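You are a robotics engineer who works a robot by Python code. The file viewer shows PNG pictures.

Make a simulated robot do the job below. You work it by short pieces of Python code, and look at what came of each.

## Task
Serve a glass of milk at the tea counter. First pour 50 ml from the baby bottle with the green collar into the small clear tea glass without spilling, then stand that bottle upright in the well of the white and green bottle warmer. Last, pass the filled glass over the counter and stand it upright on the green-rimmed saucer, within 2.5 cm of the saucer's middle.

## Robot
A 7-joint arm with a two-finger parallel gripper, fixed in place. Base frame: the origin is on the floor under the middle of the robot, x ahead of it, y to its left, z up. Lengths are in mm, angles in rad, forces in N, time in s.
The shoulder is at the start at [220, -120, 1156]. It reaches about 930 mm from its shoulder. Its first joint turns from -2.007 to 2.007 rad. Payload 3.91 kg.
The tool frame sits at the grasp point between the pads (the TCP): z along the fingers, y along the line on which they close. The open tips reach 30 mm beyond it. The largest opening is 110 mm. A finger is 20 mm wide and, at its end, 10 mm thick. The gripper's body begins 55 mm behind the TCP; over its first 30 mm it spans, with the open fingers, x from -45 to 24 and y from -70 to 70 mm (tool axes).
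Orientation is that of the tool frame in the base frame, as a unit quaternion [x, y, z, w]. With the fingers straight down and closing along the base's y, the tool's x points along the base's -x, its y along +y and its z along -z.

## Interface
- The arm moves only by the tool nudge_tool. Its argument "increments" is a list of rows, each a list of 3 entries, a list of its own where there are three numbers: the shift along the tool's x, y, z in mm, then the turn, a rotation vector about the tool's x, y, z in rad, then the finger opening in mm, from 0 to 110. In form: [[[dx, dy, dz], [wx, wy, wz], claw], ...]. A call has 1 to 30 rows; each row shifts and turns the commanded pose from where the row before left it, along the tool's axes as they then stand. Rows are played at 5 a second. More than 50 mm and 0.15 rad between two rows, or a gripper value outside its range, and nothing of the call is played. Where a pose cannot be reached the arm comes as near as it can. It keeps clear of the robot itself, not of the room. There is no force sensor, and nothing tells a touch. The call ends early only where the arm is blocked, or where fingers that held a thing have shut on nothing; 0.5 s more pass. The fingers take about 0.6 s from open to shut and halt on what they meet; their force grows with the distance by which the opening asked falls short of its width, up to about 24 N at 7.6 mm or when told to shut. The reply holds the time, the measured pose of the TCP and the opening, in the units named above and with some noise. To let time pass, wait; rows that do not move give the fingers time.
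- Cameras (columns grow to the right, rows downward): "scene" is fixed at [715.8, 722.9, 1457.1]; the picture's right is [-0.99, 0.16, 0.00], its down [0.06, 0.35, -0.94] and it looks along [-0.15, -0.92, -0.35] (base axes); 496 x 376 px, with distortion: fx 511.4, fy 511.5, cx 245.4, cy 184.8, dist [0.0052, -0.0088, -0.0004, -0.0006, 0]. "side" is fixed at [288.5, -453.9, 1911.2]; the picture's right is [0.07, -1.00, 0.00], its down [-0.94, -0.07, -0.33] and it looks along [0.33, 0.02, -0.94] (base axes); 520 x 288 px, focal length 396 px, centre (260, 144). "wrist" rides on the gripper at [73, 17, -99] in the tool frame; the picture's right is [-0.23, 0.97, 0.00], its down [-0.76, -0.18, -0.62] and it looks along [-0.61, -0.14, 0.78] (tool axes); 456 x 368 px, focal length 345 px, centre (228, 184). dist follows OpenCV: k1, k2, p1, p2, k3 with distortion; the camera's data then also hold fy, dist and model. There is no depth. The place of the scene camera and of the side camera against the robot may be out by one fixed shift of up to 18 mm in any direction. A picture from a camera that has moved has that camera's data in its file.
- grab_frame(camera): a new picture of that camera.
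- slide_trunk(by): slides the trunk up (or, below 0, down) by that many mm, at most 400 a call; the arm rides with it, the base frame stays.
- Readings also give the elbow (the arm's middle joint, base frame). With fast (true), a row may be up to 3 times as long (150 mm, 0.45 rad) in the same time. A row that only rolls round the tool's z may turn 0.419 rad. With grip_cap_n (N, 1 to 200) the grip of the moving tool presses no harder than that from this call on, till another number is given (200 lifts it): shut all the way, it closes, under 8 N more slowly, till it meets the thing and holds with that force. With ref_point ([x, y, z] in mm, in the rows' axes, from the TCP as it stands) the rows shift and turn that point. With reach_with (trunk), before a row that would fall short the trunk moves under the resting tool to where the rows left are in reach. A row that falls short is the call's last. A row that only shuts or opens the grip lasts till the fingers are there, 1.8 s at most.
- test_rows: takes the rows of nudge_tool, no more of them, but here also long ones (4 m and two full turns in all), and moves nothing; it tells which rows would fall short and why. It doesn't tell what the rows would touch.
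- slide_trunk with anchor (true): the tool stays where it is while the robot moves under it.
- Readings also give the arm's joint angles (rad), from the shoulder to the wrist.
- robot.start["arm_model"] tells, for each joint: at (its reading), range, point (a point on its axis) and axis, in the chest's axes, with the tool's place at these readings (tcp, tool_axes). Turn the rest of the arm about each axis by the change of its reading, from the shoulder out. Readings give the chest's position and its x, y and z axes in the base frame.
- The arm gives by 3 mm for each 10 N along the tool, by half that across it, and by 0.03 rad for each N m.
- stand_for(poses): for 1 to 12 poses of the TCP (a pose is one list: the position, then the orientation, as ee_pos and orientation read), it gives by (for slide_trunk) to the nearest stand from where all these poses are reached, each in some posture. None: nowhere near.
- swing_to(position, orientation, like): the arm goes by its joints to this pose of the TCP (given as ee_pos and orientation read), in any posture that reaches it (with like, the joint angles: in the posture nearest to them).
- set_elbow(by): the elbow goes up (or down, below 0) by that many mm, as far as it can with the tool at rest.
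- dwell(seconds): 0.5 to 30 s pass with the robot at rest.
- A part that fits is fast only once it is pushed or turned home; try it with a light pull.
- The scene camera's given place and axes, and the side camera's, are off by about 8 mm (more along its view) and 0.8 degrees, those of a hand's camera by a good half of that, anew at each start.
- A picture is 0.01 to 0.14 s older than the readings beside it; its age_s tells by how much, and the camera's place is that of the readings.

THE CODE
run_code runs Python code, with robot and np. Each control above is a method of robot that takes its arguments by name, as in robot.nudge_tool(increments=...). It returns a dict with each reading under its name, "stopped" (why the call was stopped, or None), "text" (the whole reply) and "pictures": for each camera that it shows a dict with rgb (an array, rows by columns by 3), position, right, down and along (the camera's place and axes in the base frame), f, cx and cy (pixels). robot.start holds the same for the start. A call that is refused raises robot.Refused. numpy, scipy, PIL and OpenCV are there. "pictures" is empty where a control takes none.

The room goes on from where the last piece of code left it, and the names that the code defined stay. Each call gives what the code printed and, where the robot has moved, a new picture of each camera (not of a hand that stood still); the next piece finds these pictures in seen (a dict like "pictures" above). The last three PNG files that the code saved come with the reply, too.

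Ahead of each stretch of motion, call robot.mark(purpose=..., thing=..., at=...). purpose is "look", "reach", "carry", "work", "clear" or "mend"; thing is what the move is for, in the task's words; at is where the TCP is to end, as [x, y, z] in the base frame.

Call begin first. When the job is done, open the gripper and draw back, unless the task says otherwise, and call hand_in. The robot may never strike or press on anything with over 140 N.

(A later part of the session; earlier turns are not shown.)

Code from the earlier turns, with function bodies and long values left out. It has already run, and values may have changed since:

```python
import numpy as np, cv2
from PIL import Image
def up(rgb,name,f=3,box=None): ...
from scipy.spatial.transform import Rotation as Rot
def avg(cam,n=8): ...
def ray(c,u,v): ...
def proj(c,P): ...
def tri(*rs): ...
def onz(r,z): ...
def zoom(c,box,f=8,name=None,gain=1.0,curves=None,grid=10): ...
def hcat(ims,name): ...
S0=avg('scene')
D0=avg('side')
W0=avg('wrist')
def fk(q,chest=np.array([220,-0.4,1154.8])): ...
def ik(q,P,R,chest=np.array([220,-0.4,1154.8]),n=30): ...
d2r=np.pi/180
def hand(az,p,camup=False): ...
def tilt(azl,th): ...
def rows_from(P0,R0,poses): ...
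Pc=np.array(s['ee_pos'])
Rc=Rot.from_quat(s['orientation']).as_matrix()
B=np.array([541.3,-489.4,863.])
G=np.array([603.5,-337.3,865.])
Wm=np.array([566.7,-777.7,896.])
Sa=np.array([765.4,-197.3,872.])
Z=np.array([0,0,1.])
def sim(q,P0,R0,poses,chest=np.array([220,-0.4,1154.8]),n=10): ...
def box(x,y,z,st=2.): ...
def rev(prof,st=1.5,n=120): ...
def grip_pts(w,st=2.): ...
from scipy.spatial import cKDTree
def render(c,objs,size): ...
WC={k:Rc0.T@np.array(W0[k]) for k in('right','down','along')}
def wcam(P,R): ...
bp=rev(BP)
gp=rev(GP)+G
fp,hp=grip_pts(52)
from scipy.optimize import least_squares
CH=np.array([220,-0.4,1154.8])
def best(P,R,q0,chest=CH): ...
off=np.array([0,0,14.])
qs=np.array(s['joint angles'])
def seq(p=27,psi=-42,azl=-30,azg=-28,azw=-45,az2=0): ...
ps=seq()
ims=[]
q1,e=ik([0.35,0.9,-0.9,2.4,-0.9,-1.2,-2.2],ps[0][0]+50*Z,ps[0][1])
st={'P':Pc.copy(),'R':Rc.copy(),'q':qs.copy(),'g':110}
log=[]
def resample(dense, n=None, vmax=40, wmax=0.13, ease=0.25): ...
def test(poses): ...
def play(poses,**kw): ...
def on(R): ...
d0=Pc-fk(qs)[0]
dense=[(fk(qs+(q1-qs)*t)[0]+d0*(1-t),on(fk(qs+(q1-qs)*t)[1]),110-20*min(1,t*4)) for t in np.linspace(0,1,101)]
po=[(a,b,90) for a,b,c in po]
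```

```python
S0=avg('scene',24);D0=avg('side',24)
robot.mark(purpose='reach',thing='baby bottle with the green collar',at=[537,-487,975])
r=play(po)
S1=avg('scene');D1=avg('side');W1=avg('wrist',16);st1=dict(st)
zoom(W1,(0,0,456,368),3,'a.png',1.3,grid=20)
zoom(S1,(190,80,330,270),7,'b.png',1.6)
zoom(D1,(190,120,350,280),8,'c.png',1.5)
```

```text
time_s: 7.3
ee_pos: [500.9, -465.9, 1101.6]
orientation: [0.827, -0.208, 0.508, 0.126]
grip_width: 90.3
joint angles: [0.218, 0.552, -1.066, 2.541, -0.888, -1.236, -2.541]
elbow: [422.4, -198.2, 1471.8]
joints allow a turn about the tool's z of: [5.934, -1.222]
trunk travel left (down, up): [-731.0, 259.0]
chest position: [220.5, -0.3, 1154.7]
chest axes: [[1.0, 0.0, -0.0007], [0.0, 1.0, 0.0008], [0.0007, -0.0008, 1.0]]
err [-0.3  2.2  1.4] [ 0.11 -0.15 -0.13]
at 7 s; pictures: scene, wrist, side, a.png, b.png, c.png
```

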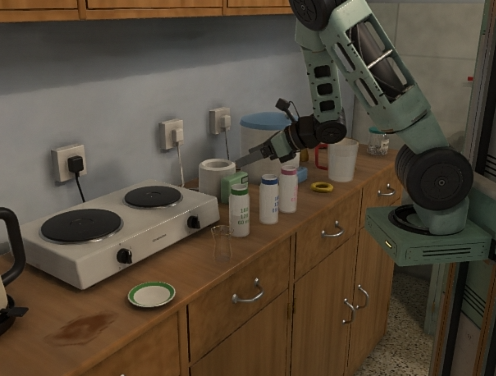

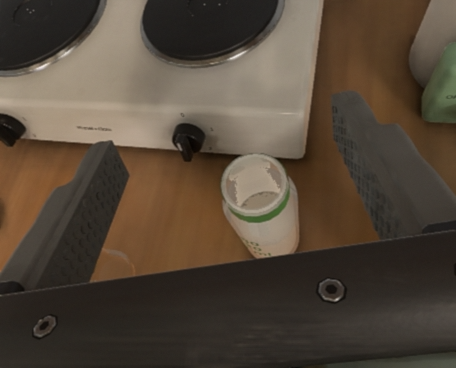

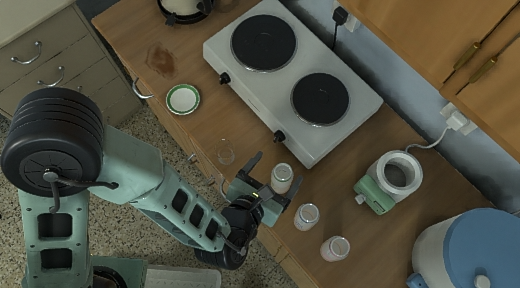

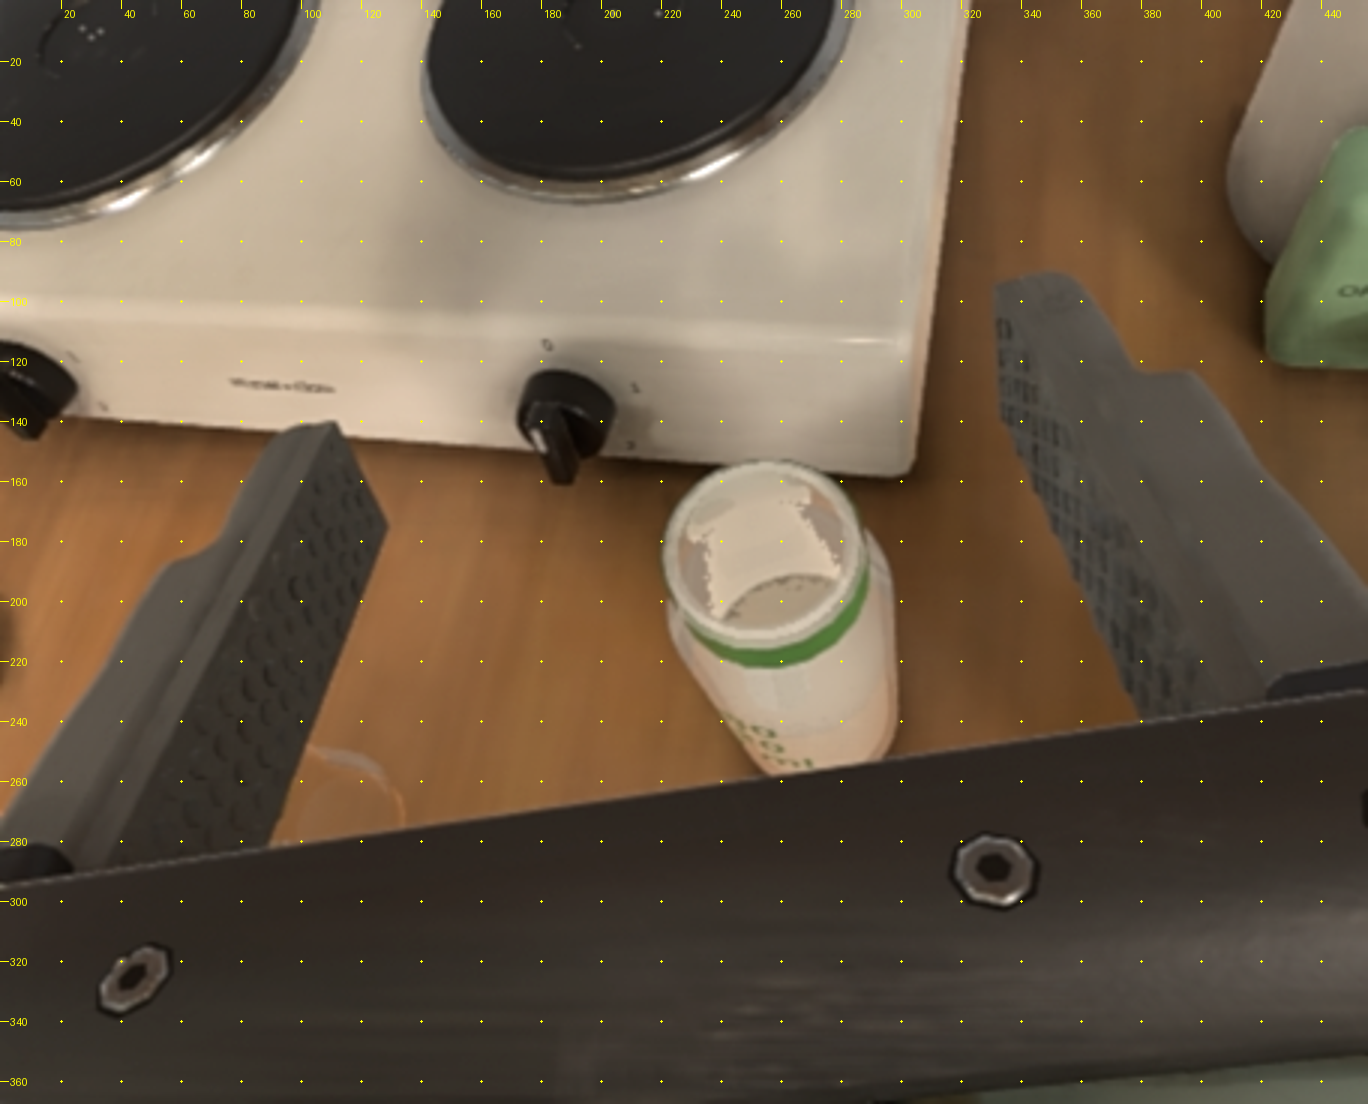

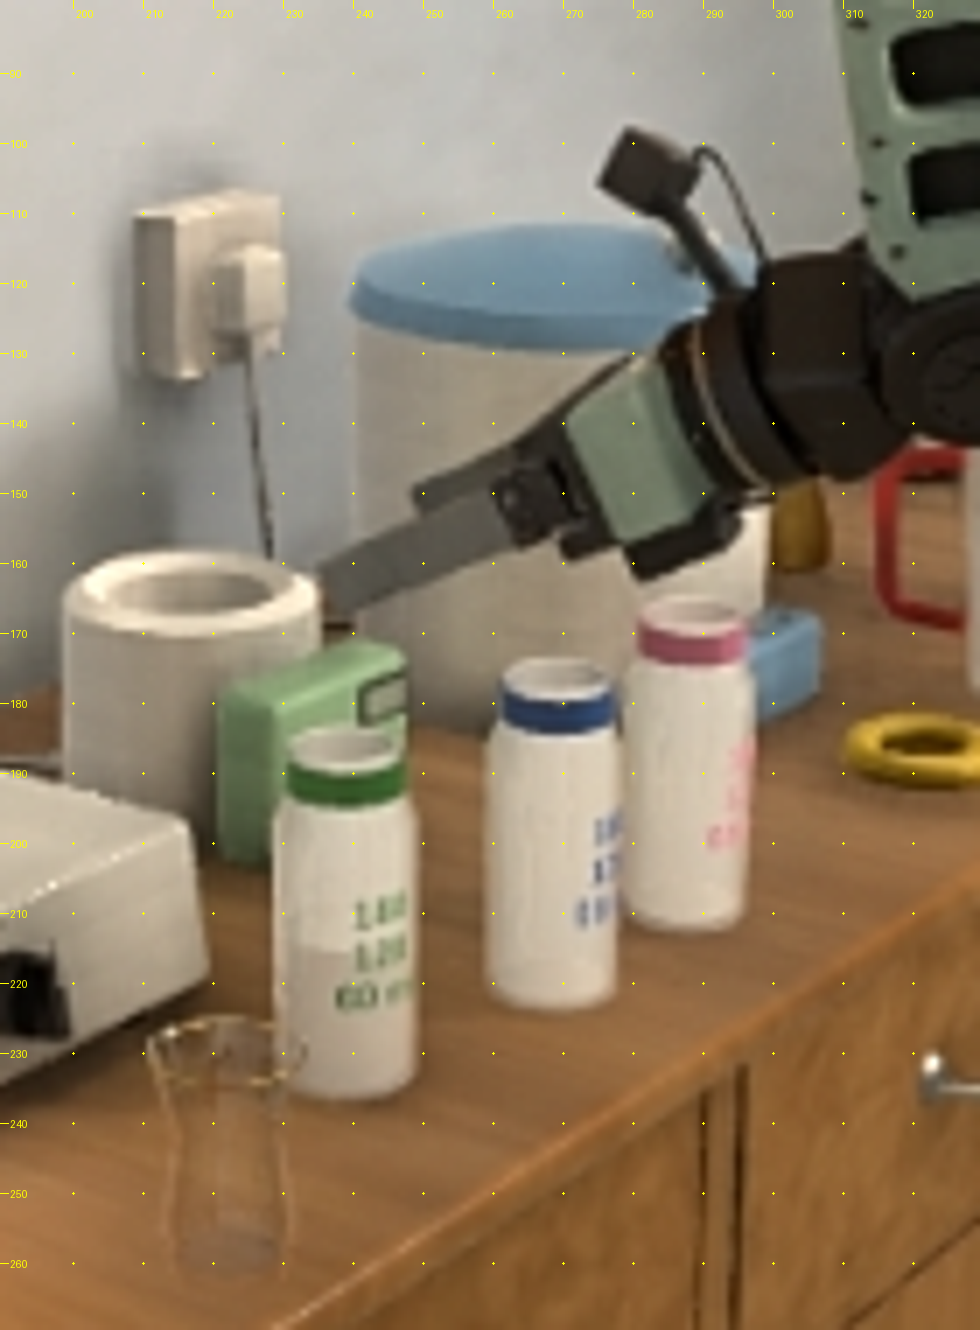

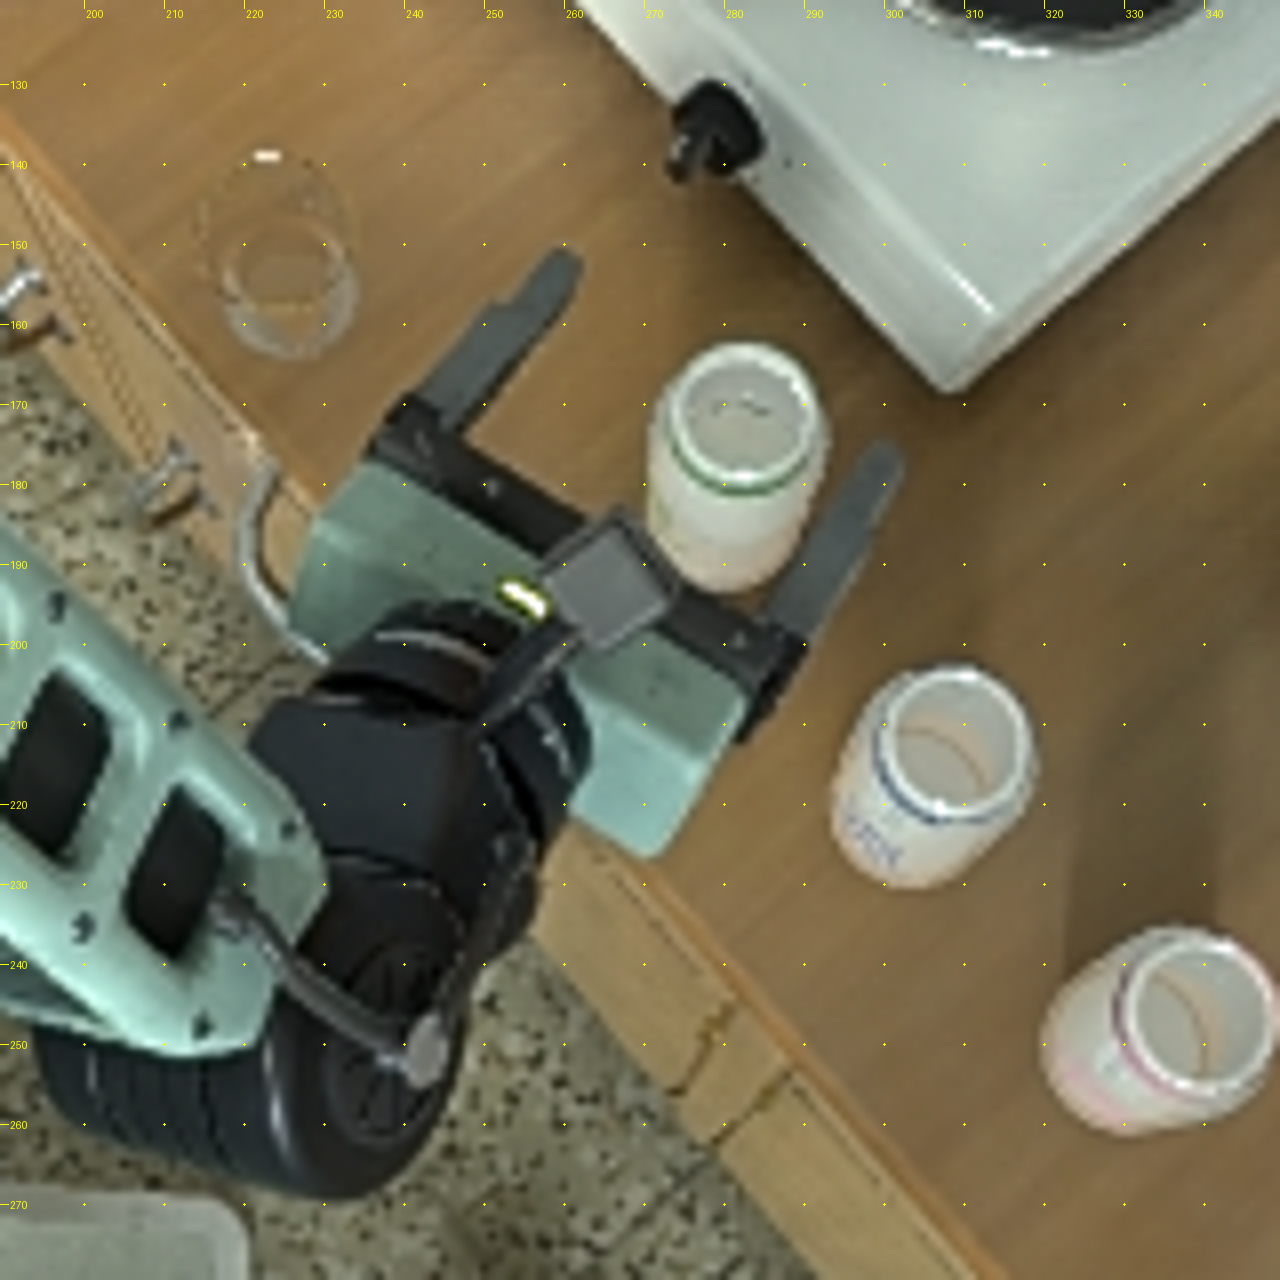

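```python
def corr(c,x,R=np.eye(3)):
    c=dict(c);M=R@Rot.from_rotvec(x[3:6]*d2r).as_matrix()@R.T
    c['position']=np.array(c['position'])+R@x[:3]
    for k in('right','down','along'):c[k]=M@np.array(c[k])
    return c
def toolof(w):
    A=np.stack([w[k] for k in('right','down','along')],1);Bm=np.stack([WC[k] for k in('right','down','along')],1)
    R=on(A@np.linalg.inv(Bm));return w['position']-R@WC['position'],R
an=np.linspace(0,2*np.pi,73)
def circ(C,r,T=np.eye(3)):return np.array(C)+np.stack([r*np.cos(an),r*np.sin(an),0*an],1)@T.T
print(toolof(W1)[0],st1['Pm'])
WS={'w0':W0,'w1':W1};TP={'w0':(Pc,Rc),'w1':(st1['Pm'],st1['Rm'])}
feat={'one':{'w1':(211,128.7),'d':(288,139.7)},'zero':{'w1':(182,114.3),'d':(283,129.5)},
'logo':{'w1':(93.7,128),'d':(254,105),'s':(159,237.5)},'led':{'w0':(146,232),'d':(377,209.8)},
'disp':{'w0':(145.8,248.2),'d':(378.8,205.8),'s':(244.5,179)},
'h1':{'w0':(334,166),'s':(256,281)},'h2':{'w0':(368.3,186.3),'s':(234.5,298.3)},'h3':{'w0':(106.3,33.2),'s':(336,222.5)},'h4':{'w0':(163,66.5),'s':(323.3,233.3)}}
# circles: centre of the bounding box (u,v), width
circs={'gtop':{'s':(238.6,186.3,None),'d':(282.3,171.0,None),'w1':(254.3,184.7,63.5)},
'btop':{'s':(269.2,176.3,None),'d':(308.9,212.1,None),'w0':(249.8,246.7,31.3)},
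'ptop':{'s':(288.3,167.0,None),'d':(339.9,246.6,None),'w0':(184.3,218.2,34.2)},
'glasstop':{'s':(221.9,229.4,22.8),'d':(223.6,148.2,20)},
'warm':{'s':(216.8,163.8,None),'d':(398.5,172.8,32)},
'saucer':{'s':(151.3,293.8,47.8),'d':(182.4,99,34)},
'ring':{'s':(321.3,186.7,22.7),'w0':(53.3,93.2,59)}}
# tool points seen: (cam, pose, (x sign, y, z), uv)
tobs=[('s','w0',(0,-60,30),(370.2,103.0)),('s','w0',(0,60,30),(388.7,112.0)),
('s','w1',(0,-50,30),(236,164.4)),('d','w1',(1,-50,30),(260.7,151.3)),('d','w1',(1,50,30),(301,175.3)),
('w0','w0',(1,-54.9,30),(89.8,144.5)),('w0','w0',(-1,-54.9,30),(108.5,177.8)),('w0','w0',(1,54.9,30),(357.8,88.8)),('w0','w0',(-1,54.9,30),(357.5,128)),
('w1','w1',(1,-45.1,30),(111,140.3)),('w1','w1',(-1,-45.1,30),(128.7,174.5)),('w1','w1',(1,45.1,30),(331,94.5)),('w1','w1',(-1,45.1,30),(333,134))]
def cams_of(x):
    C={'s':corr(S0,x[0:6]),'d':corr(D0,x[6:12])}
    for k,w in WS.items():C[k]=corr(w,x[12:18],TP[k][1])
    return C
def bundle(verbose=True):
    C0=cams_of(np.zeros(18));x0=[np.zeros(23)]
    for k,o in feat.items():x0.append(tri(*[ray(C0[c],*u) for c,u in o.items()])[0])
    for k,o in circs.items():x0.append(np.r_[tri(*[ray(C0[c],*u[:2]) for c,u in o.items()])[0],25])
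    def f(x,show=False):
        C=cams_of(x);sh=x[18:21];r=[(x[0:3]-sh)/6,x[3:6]/0.6,(x[6:9]-sh)/6,x[9:12]/0.6,x[12:15]/3,x[15:18]/0.35,sh/9,x[21:23]/1.];i=23;out={}
        for k,o in feat.items():
            for c,u in o.items():
                e=proj(C[c],x[i:i+3])[0]-u;r.append(e/(0.5 if len(c)==1 else 1))
                if show and np.abs(e).max()>1:print(k,c,e.round(1))
            out[k]=x[i:i+3];i+=3
        for k,o in circs.items():
            for c,u in o.items():
                uv=proj(C[c],circ(x[i:i+3],x[i+3]));e=(uv.min(0)+uv.max(0))/2-u[:2]
                if u[2]:e=np.r_[e,np.ptp(uv[:,0])-u[2]]
                r.append(e/(0.3 if len(c)==1 else 0.8))
                if show and np.abs(e).max()>0.6:print(k,c,e.round(1))
            out[k]=x[i:i+4];i+=4
        for k in('btop','ptop'):r.append((out[k][2:]-out['gtop'][2:])/0.2)
        for c,k,p,u in tobs:
            e=proj(C[c],TP[k][0]+TP[k][1]@np.array([p[0]*(10+x[21]),p[1],p[2]+x[22]]))[0]-u;r.append(e/(0.5 if len(c)==1 else 2))
            if show:print(c,k,p,e.round(1))
        return out if show else np.concatenate(r)
    res=least_squares(f,np.concatenate(x0),loss='soft_l1');out=f(res.x,True);print(res.x[:23].round(2))
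    for k in circs:print(k,out[k].round(1))
    return res.x,out
X,O=bundle()
```

```text
[ 500.49454473 -467.5148281  1100.91187645] [ 500.9 -465.9 1101.6]
gtop w1 [-0.3 -0.4  0.9]
btop w0 [ 0.7  0.3 -0.7]
ptop w0 [-0.3  0.4 -1.1]
ring w0 [ 0.  -0.1 -0.6]
s w0 (0, -60, 30) [-0.1 -0.2]
s w0 (0, 60, 30) [0. 0.]
s w1 (0, -50, 30) [-0.  -0.5]
d w1 (1, -50, 30) [ 0.1 -0.3]
d w1 (1, 50, 30) [-0.5 -0.4]
w0 w0 (1, -54.9, 30) [3.2 0.2]
w0 w0 (-1, -54.9, 30) [ 2.8 -0.3]
w0 w0 (1, 54.9, 30) [ 1.1 -0.4]
w0 w0 (-1, 54.9, 30) [1.3 1. ]
w1 w1 (1, -45.1, 30) [-0.6  0.4]
w1 w1 (-1, -45.1, 30) [-1.1 -0.3]
w1 w1 (1, 45.1, 30) [-1.9  0.1]
w1 w1 (-1, 45.1, 30) [-1.7  0.5]
[-2.07 -4.66  3.67 -0.39  0.28 -0.16 -2.12 -0.48  3.91  0.02  0.25  0.14
 -1.18  0.59  1.79 -0.19  0.16 -0.15 -1.72 -2.04  3.13 -1.02 -0.08]
gtop [ 533.4 -488.7 1010.1   20.5]
btop [ 440.9 -554.7 1010.1   20.5]
ptop [ 370.  -625.5 1010.1   20.5]
glasstop [ 594.9 -338.7  964.2   25.7]
warm [ 558.2 -771.8  982.4   38.7]
saucer [ 755.4 -199.2  897.4   47.8]
ring [ 221.9 -770.4  889.7   36.6]
at 7 s; pictures: none, as the robot has not moved
```

```python
C=cams_of(X)
def sil(c,Cb,prof,T=np.eye(3)):
    return [circ(Cb+T@(h*Z),r,T) for r,h in prof]
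zc=878
Bb=np.r_[O['gtop'][:2],zc];Gb=np.r_[O['glasstop'][:2],zc]
BPm=[(24,0),(26,4),(26,108),(21.5,118),(21.5,128),(20.5,132)]
a=zoom(C['s'],(222,178,256,242),16,None,1.4,sil(C['s'],Bb,BPm))
b=zoom(C['w0'],(155,138,280,266),8,None,1.4,sil(0,np.r_[O['ptop'][:2],zc],BPm)+sil(0,np.r_[O['btop'][:2],zc],BPm))
hcat([a,b],'a.png')
a=zoom(C['w1'],(210,145,310,265),8,None,1.3,sil(0,Bb,BPm));b=zoom(C['w1'],(210,145,310,265),8,None,1.3)
hcat([a,b],'b.png')
def stretch(c,box,f,lo=1,hi=99,ch=None,curves=None):
    c=dict(c);a=c['fl'] if ch is None else np.repeat(ch(c['fl'])[...,None],3,2)
    sub=a[box[1]:box[3],box[0]:box[2]].reshape(-1,3);l=np.percentile(sub,lo,axis=0);h=np.percentile(sub,hi,axis=0)
    c['rgb']=np.clip((a-l)/(h-l)*255,0,255);return zoom(c,box,f,None,1,curves,grid=5 if f>12 else 10)
hcat([stretch(C['s'],(205,220,238,268),20,1,88),stretch(C['s'],(222,178,256,242),15,55,100),stretch(C['d'],(208,134,240,168),15,1,99)],'c.png')
```

```text
at 7 s; pictures: a.png, b.png, c.png
```

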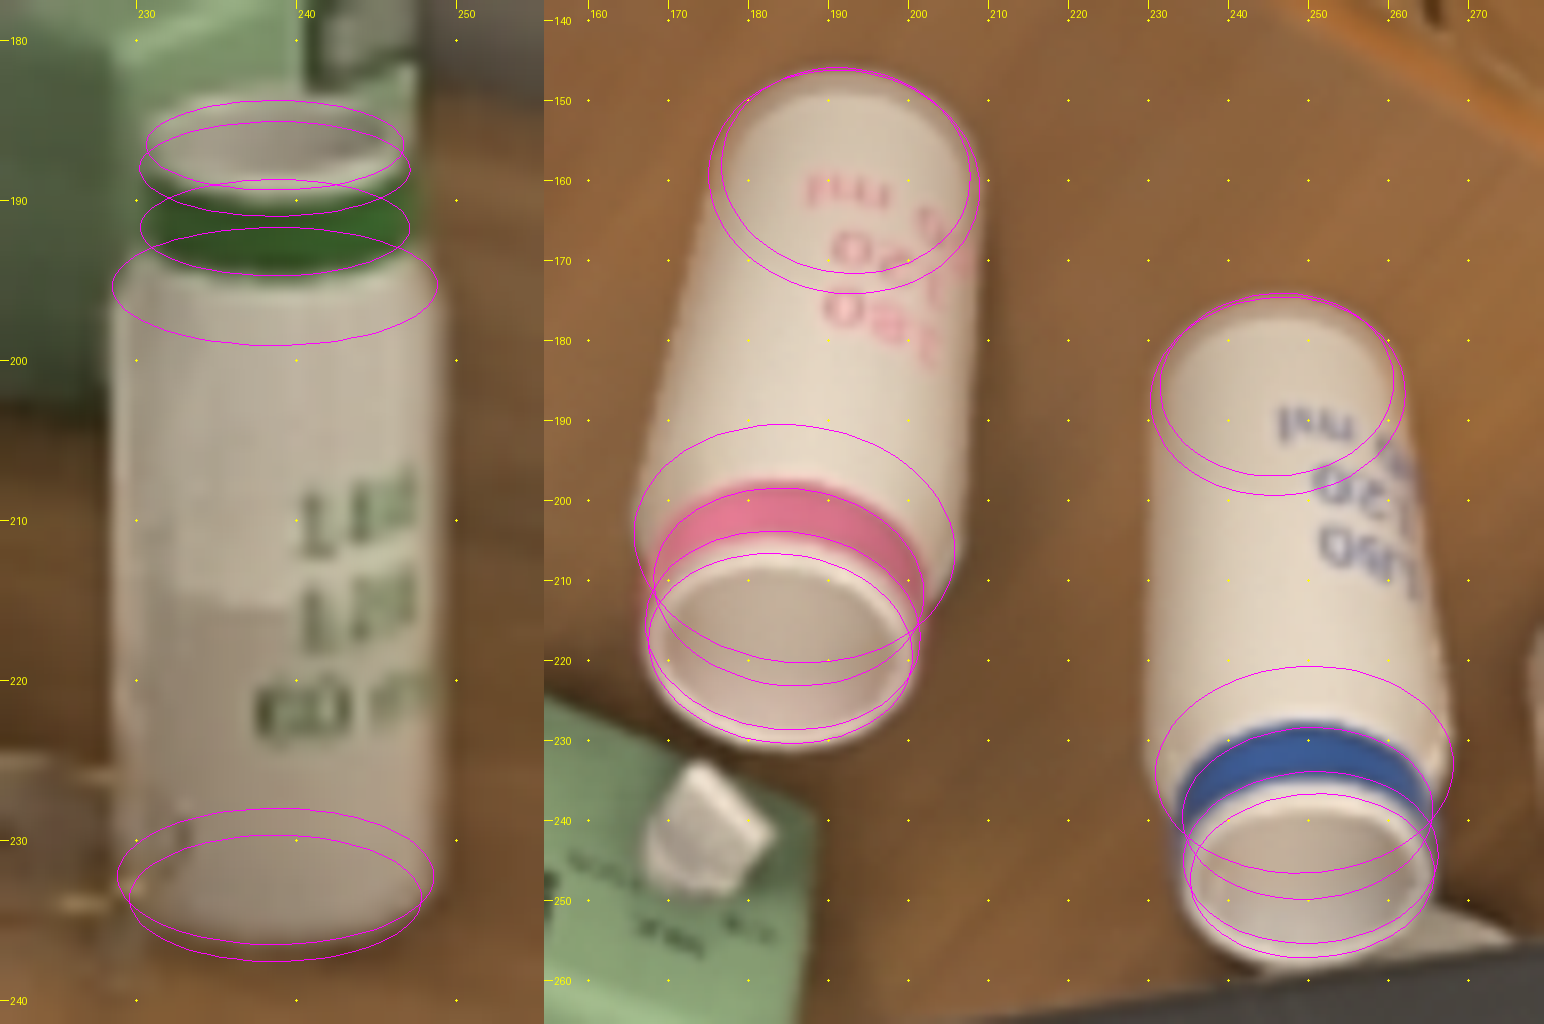

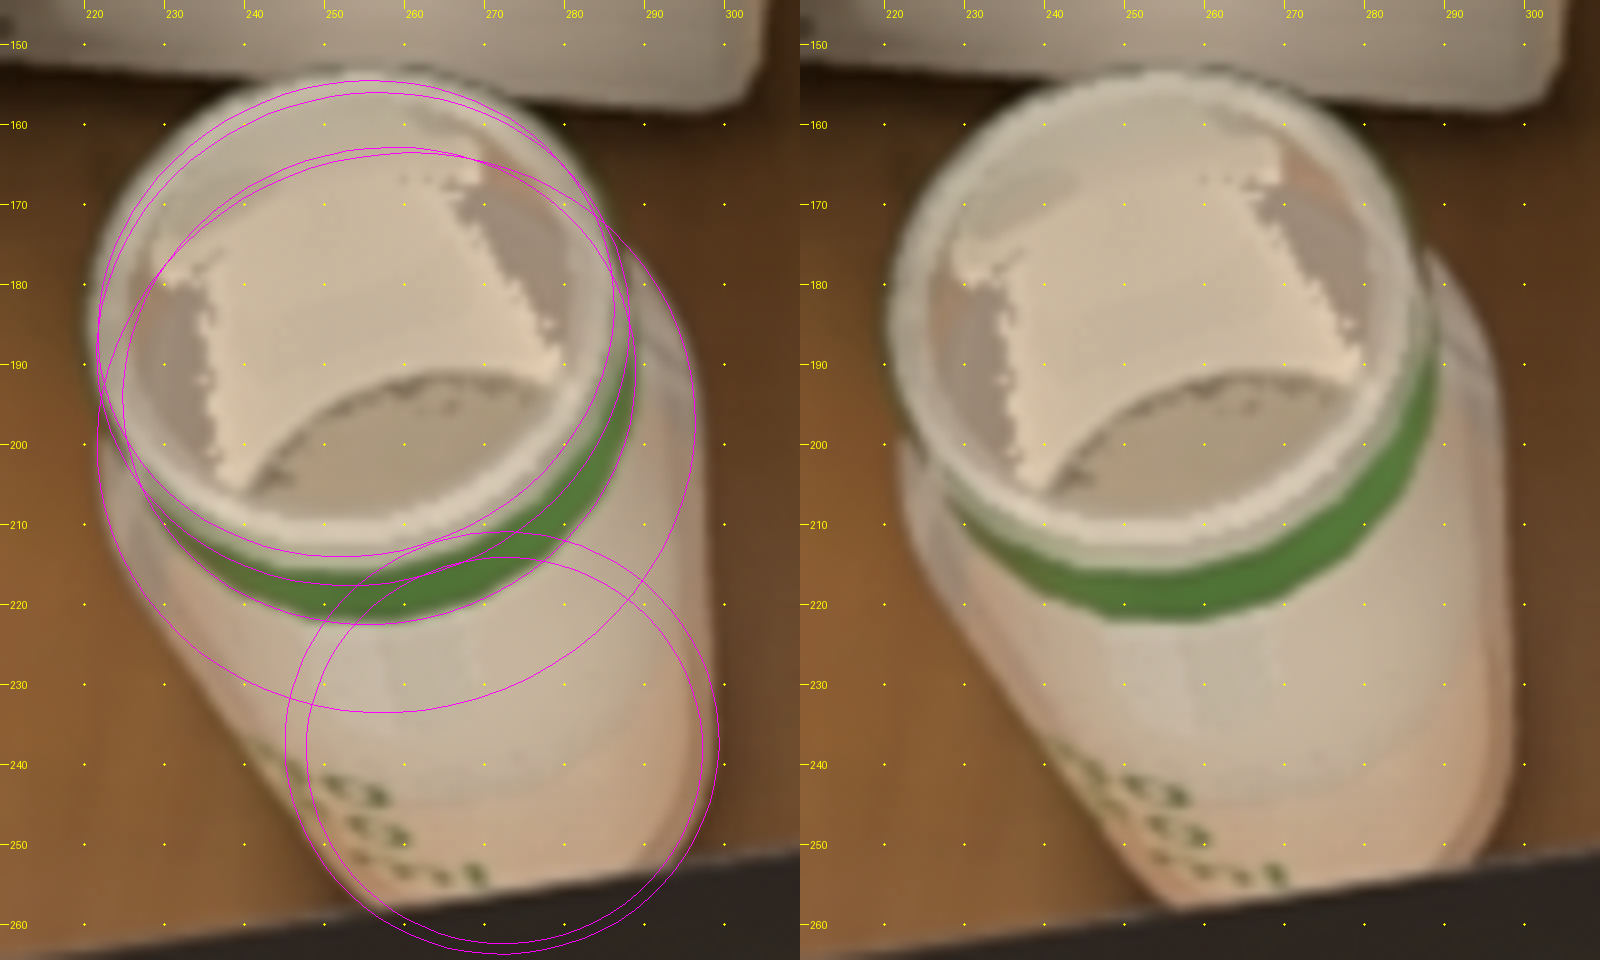

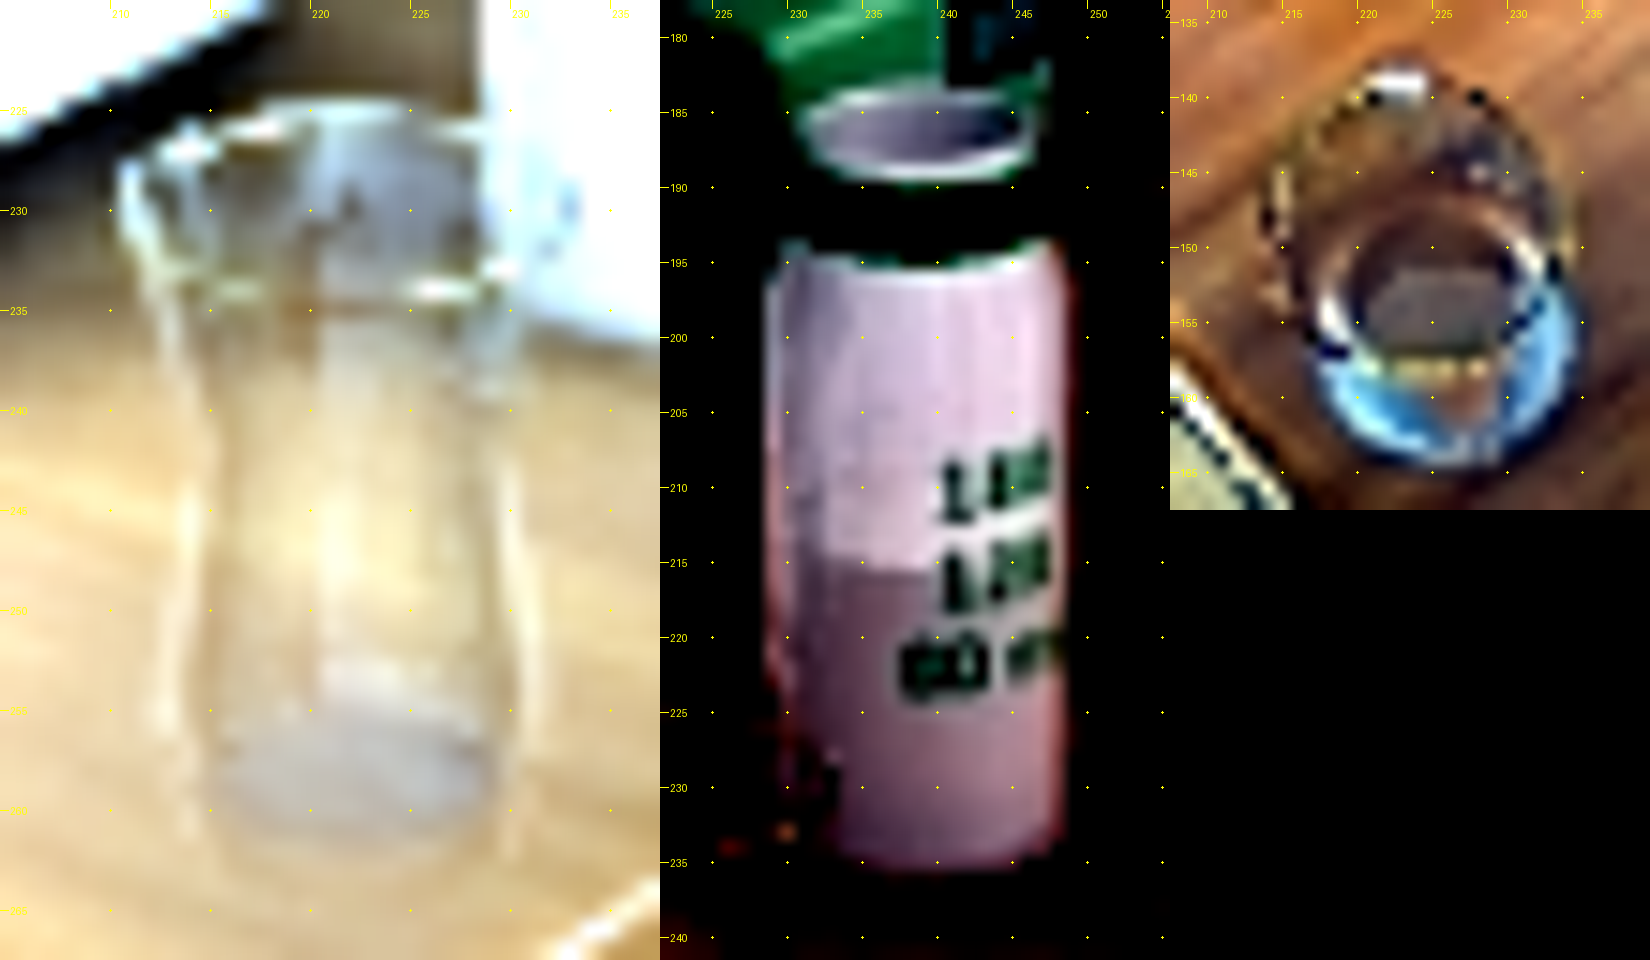

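```python
zc=879;Bb[2]=zc;Gb[2]=zc
Wt=O['warm'][:3].copy()
for h in (54,56,58,60,62):
    uv=proj(C['w1'],circ(Bb+h*Z,24));us=proj(C['s'],circ(Bb+h*Z,24));print(h,uv[:,1].min().round(1),uv[:,1].max().round(1),us[:,1].max().round(1))
a=zoom(C['d'],(360,140,430,210),14,None,1.6,[circ(Wt,38),circ(Wt-66*Z,38),circ(Wt-8*Z,56)])
b=zoom(C['s'],(192,150,252,210),14,None,1.4,[circ(Wt,38),circ(Wt-8*Z,56)])
hcat([a,b],'a.png')
def bez(pts,n=40):
    o=[]
    for t in np.linspace(0,1,n+1):
        p=np.array(pts,float)
        while len(p)>1:p=p[:-1]*(1-t)+p[1:]*t
        o.append(p[0])
    return o
def slerp(R0,R1,t):return R0@Rot.from_rotvec(Rot.from_matrix(R0.T@R1).as_rotvec()*t).as_matrix()
Rg=hand(-28,27,True);Pg=Bb+94*Z-7*Rg[:,2]
pp=bez([st['P'],Pg+55*Z-8*Rg[:,2],Pg]);dense=[(p,slerp(st['R'],Rg,i/40),90-12*min(1,i/20)) for i,p in enumerate(pp)]
po=resample(dense,vmax=18);po=[(a,b,80) for a,b,c in po];test(po);sim(st['q'],st['P'],st['R'],po[::3]+po[-1:])
f80,h80=grip_pts(80,4);kb=cKDTree(bp+np.r_[O['btop'][:2],zc]);kg=cKDTree(bp+Bb)
print([(round(kb.query(np.vstack([f80,h80])@R.T+P)[0].min()),round(kg.query(np.vstack([f80,h80])@R.T+P)[0].min())) for P,R,_ in po])
```

```text
54 193.6 249.0 218.1
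56 192.7 248.4 217.4
58 191.9 247.9 216.7
60 191.0 247.3 216.0
62 190.0 246.7 215.2
10 rows, max 16.9 0.0
every row is in reach
[ 502. -469. 1097.] [ 0.23  0.58 -1.05  2.53 -0.88 -1.25 -2.54] 0.0 elb [ 430. -203. 1465.] wr [ 341. -383. 1190.]
[ 514. -477. 1055.] [ 0.3   0.73 -0.94  2.5  -0.77 -1.35 -2.57] 0.0 elb [ 470. -229. 1424.] wr [ 352. -391. 1148.]
[ 524. -483. 1006.] [ 0.36  0.89 -0.84  2.45 -0.65 -1.44 -2.6 ] 0.0 elb [ 502. -256. 1376.] wr [ 363. -398. 1099.]
[ 528. -486.  976.] [ 0.39  0.98 -0.78  2.42 -0.58 -1.48 -2.62] 0.0 elb [ 516. -270. 1346.] wr [ 367. -400. 1069.]
[ 528. -486.  976.] [ 0.39  0.98 -0.78  2.42 -0.58 -1.48 -2.62] 0.0 elb [ 516. -270. 1346.] wr [ 367. -400. 1069.]
[(78, 66), (71, 57), (57, 42), (44, 28), (32, 20), (23, 18), (16, 13), (11, 13), (8, 14), (7, 14)]
at 7 s; pictures: scene, wrist, side, a.png
```

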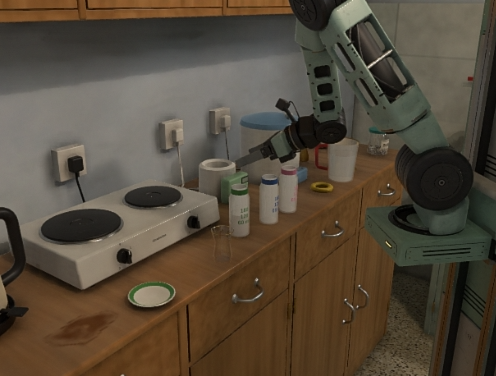

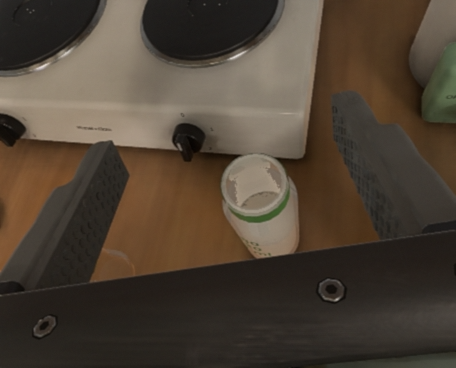

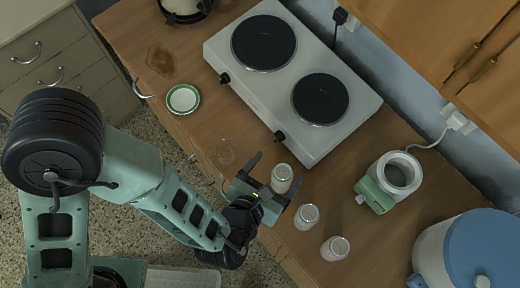

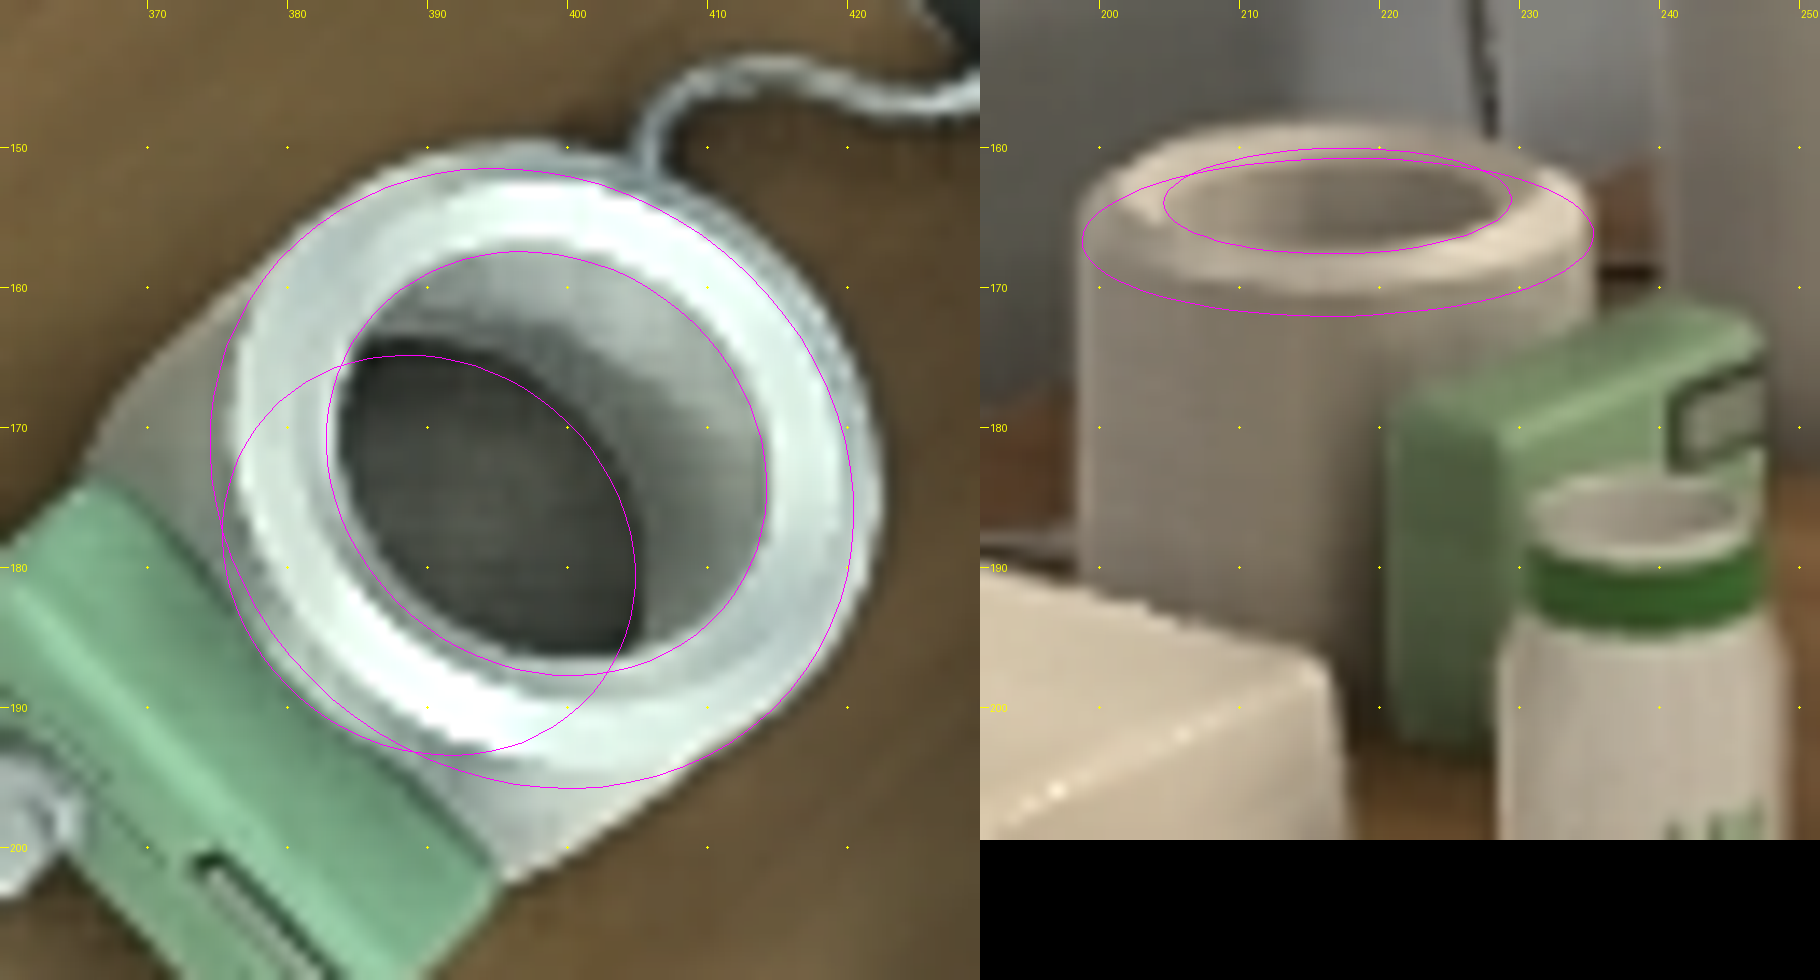

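```python
Rg=hand(-31,27,True);Pg=Bb+92*Z-7*Rg[:,2]
pp=bez([st['P'],Pg+55*Z-8*Rg[:,2],Pg]);dense=[(p,slerp(st['R'],Rg,i/40),80) for i,p in enumerate(pp)]
po=resample(dense,vmax=18)
if 'every row' in test(po):
    robot.mark(purpose='reach',thing='baby bottle with the green collar',at=Pg.round().tolist())
    r=play(po)
    S2=avg('scene');D2=avg('side');W2=avg('wrist');st2=dict(st)
    c=corr(W2,X[12:18],st['Rm'])
    zoom(c,(0,0,456,368),3,'a.png',1.3,sil(0,Bb,[(26,107),(21,131),(26,92)]),grid=20)
    hcat([zoom(S2,(200,140,300,270),8,None,1.6),zoom(D2,(230,130,340,240),9,None,1.5)],'b.png')
```

```text
10 rows, max 17.1 0.007
every row is in reach
time_s: 9.8
ee_pos: [528.2, -485.0, 975.8]
orientation: [0.822, -0.229, 0.502, 0.138]
grip_width: 79.8
joint angles: [0.356, 0.977, -0.78, 2.44, -0.52, -1.456, -2.595]
elbow: [522.1, -259.0, 1346.6]
joints allow a turn about the tool's z of: [6.283, -1.571]
trunk travel left (down, up): [-731.0, 259.0]
chest position: [221.1, -0.9, 1155.3]
chest axes: [[1.0, 0.0, -0.0009], [0.0, 1.0, 0.0009], [0.0009, -0.0009, 1.0]]
err [0.1 0.5 1.6] [ 0.26  0.1  -0.03]
at 10 s; pictures: scene, wrist, side, a.png, b.png
```

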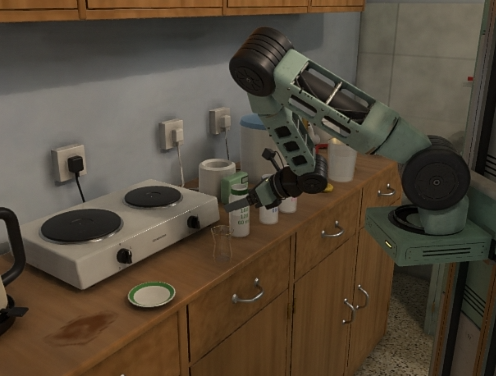

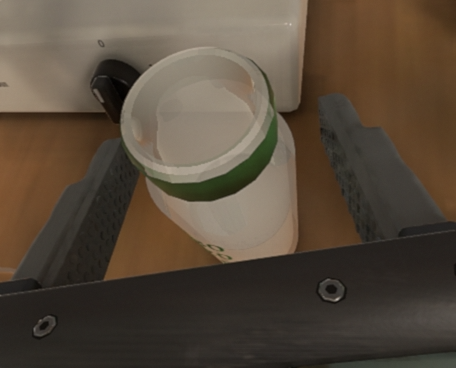

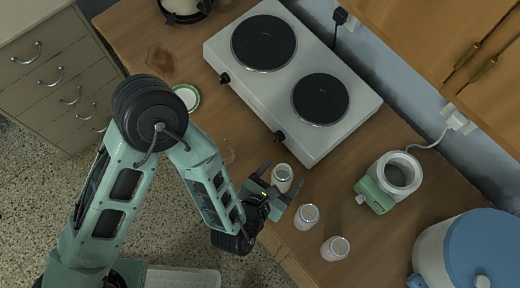

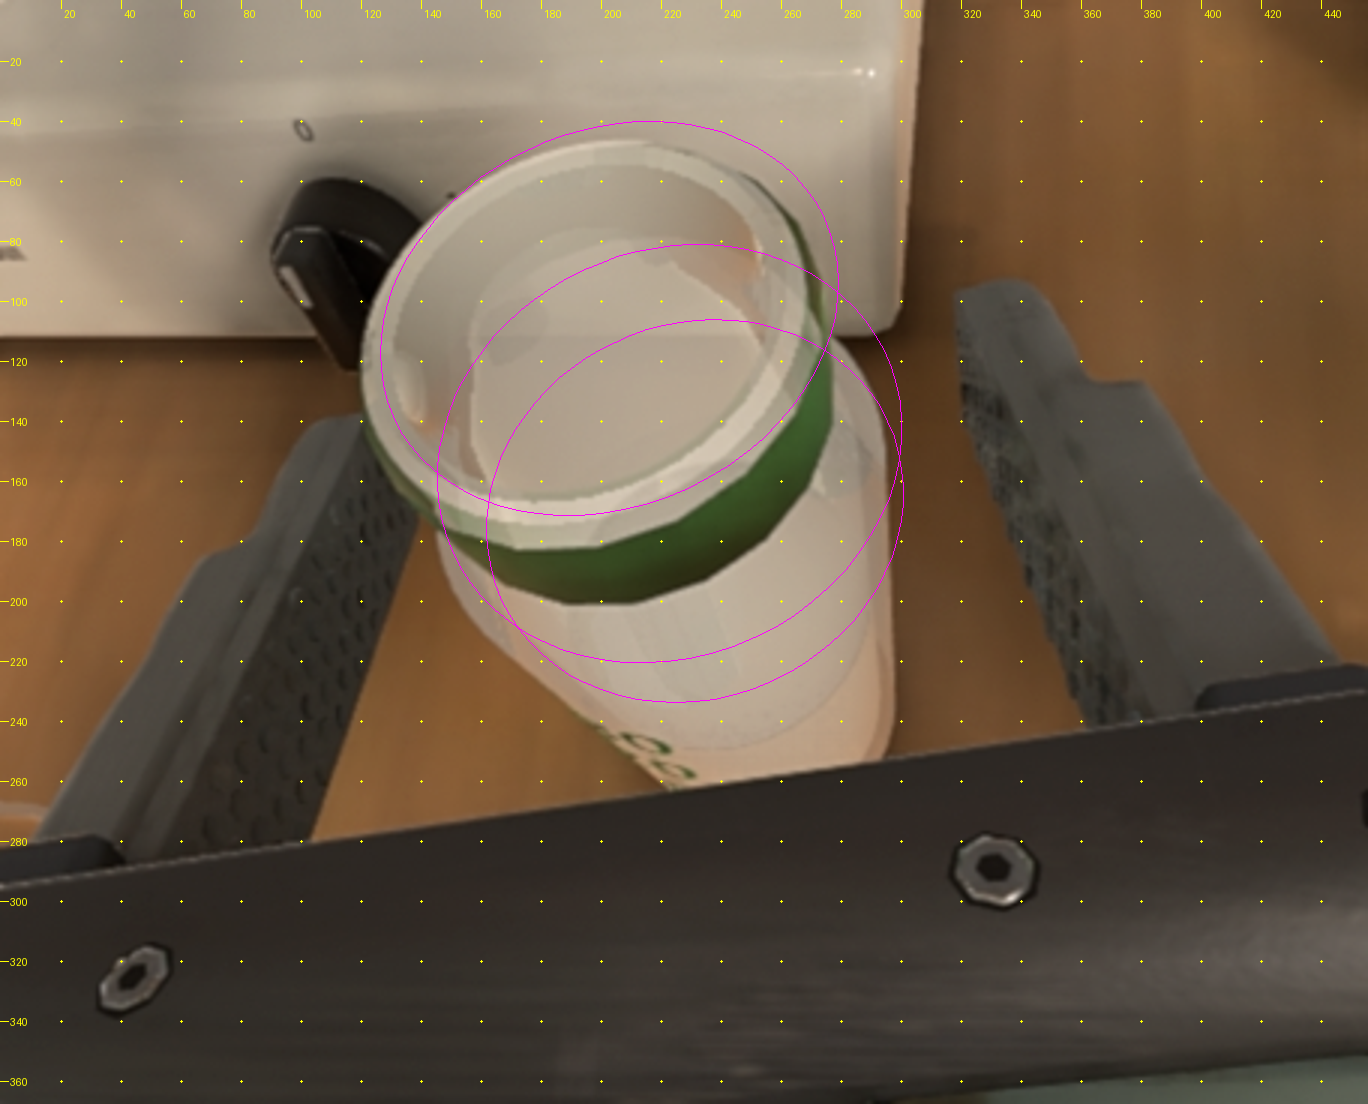

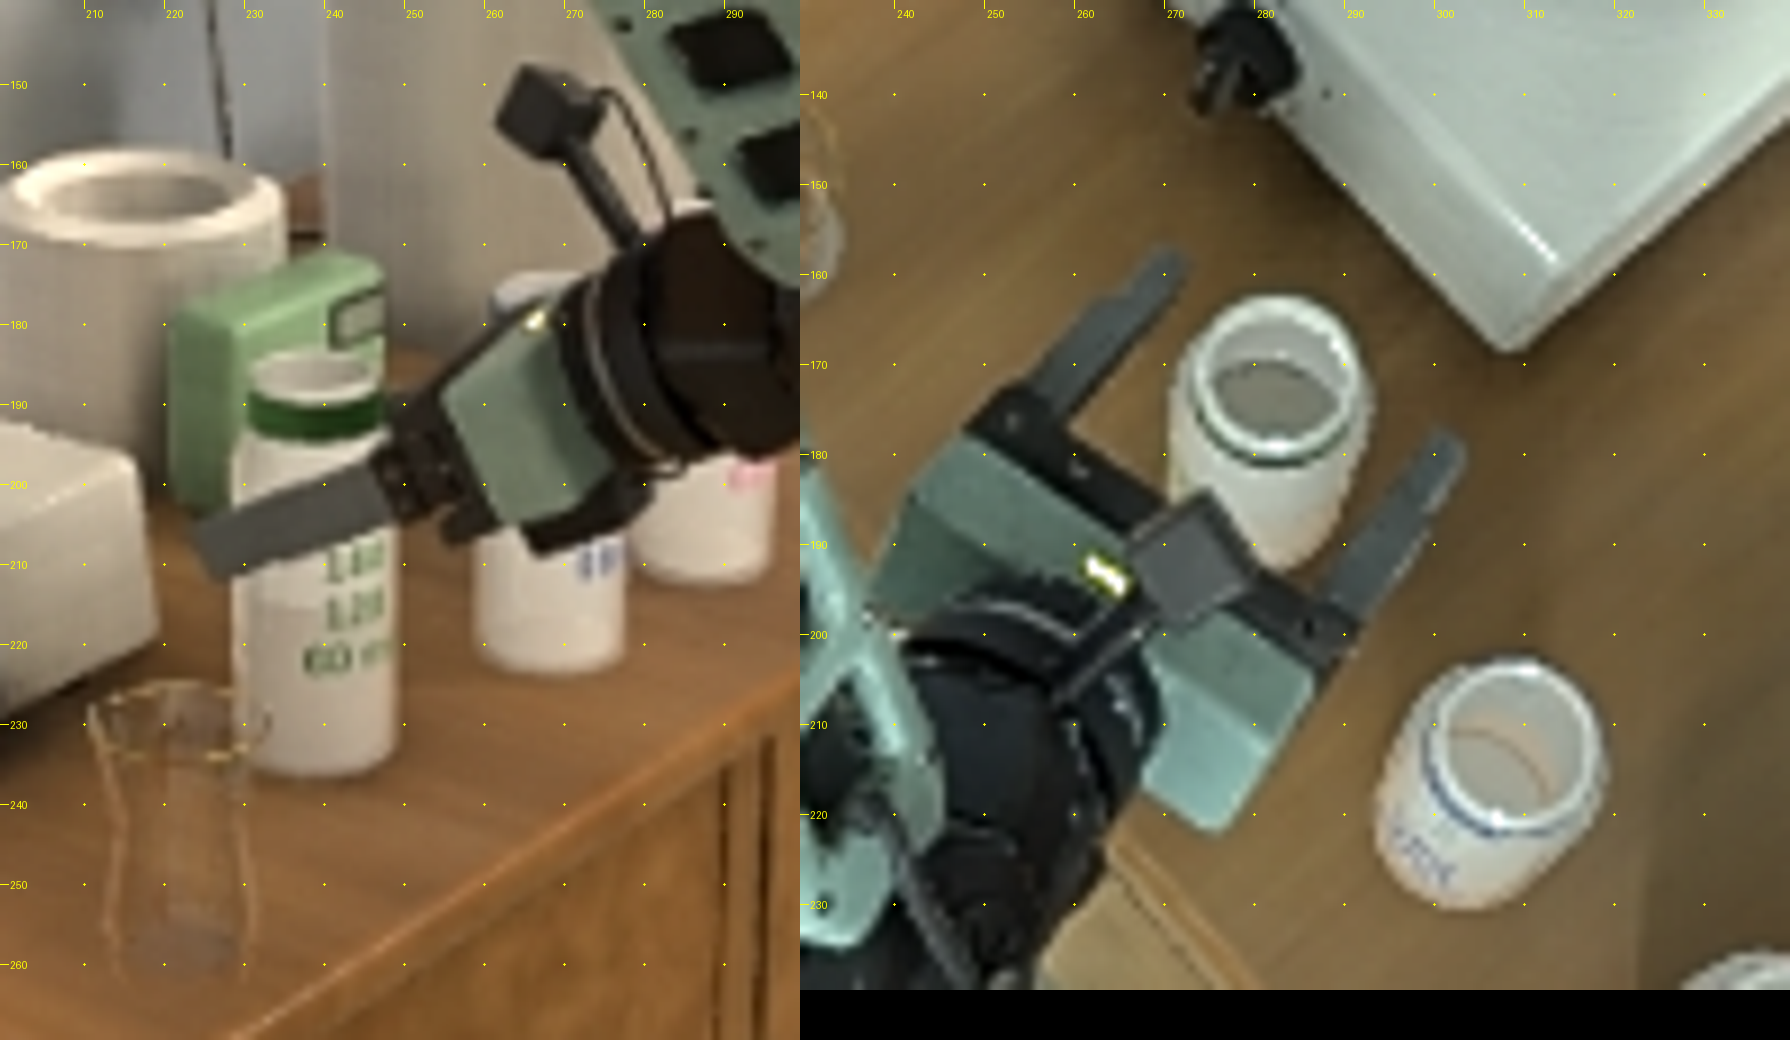

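```python
r=play([(st['P'],st['R'],58),(st['P'],st['R'],38)])
W3=avg('wrist');st3=dict(st);S3=avg('scene')
hcat([zoom(W2,(100,30,320,270),4,None,1.4,grid=20),zoom(W3,(100,30,320,270),4,None,1.4,grid=20)],'a.png')
def held(th,ri=24.,rn=18.3,hb=3,H=131,hs=107,hn=117):
    h=np.arange(hb+0.05,H,0.1);r=np.interp(h,[hb,hs,hn,H],[ri,ri,rn,rn])
    x=np.clip((rn-(H-h)/np.tan(th*d2r))/r,-1,1)
    return (r*r*(np.arccos(x)-x*np.sqrt(1-x*x))).sum()*0.1/1000
print('V0',np.pi*24**2*58/1000)
for th in range(62,86,2):print(th,held(th).round(1))
```

```text
time_s: 11.0
ee_pos: [528.0, -484.7, 975.4]
orientation: [0.821, -0.23, 0.505, 0.138]
grip_width: 52.6
joint angles: [0.36, 0.981, -0.775, 2.442, -0.515, -1.468, -2.597]
elbow: [521.7, -263.0, 1349.4]
joints allow a turn about the tool's z of: [6.283, -1.571]
trunk travel left (down, up): [-731.0, 259.0]
chest position: [221.1, -0.9, 1155.3]
chest axes: [[1.0, 0.0, -0.0009], [0.0, 1.0, 0.001], [0.0009, -0.001, 1.0]]
err [-0.1  0.8  1.2] [ 0.23 -0.25 -0.1 ]
V0 104.9543273711278
62 164.7
64 159.1
66 152.7
68 145.2
70 136.2
72 125.3
74 112.6
76 99.3
78 85.6
80 72.0
82 58.6
84 45.8
at 11 s; pictures: scene, wrist, side, a.png
```

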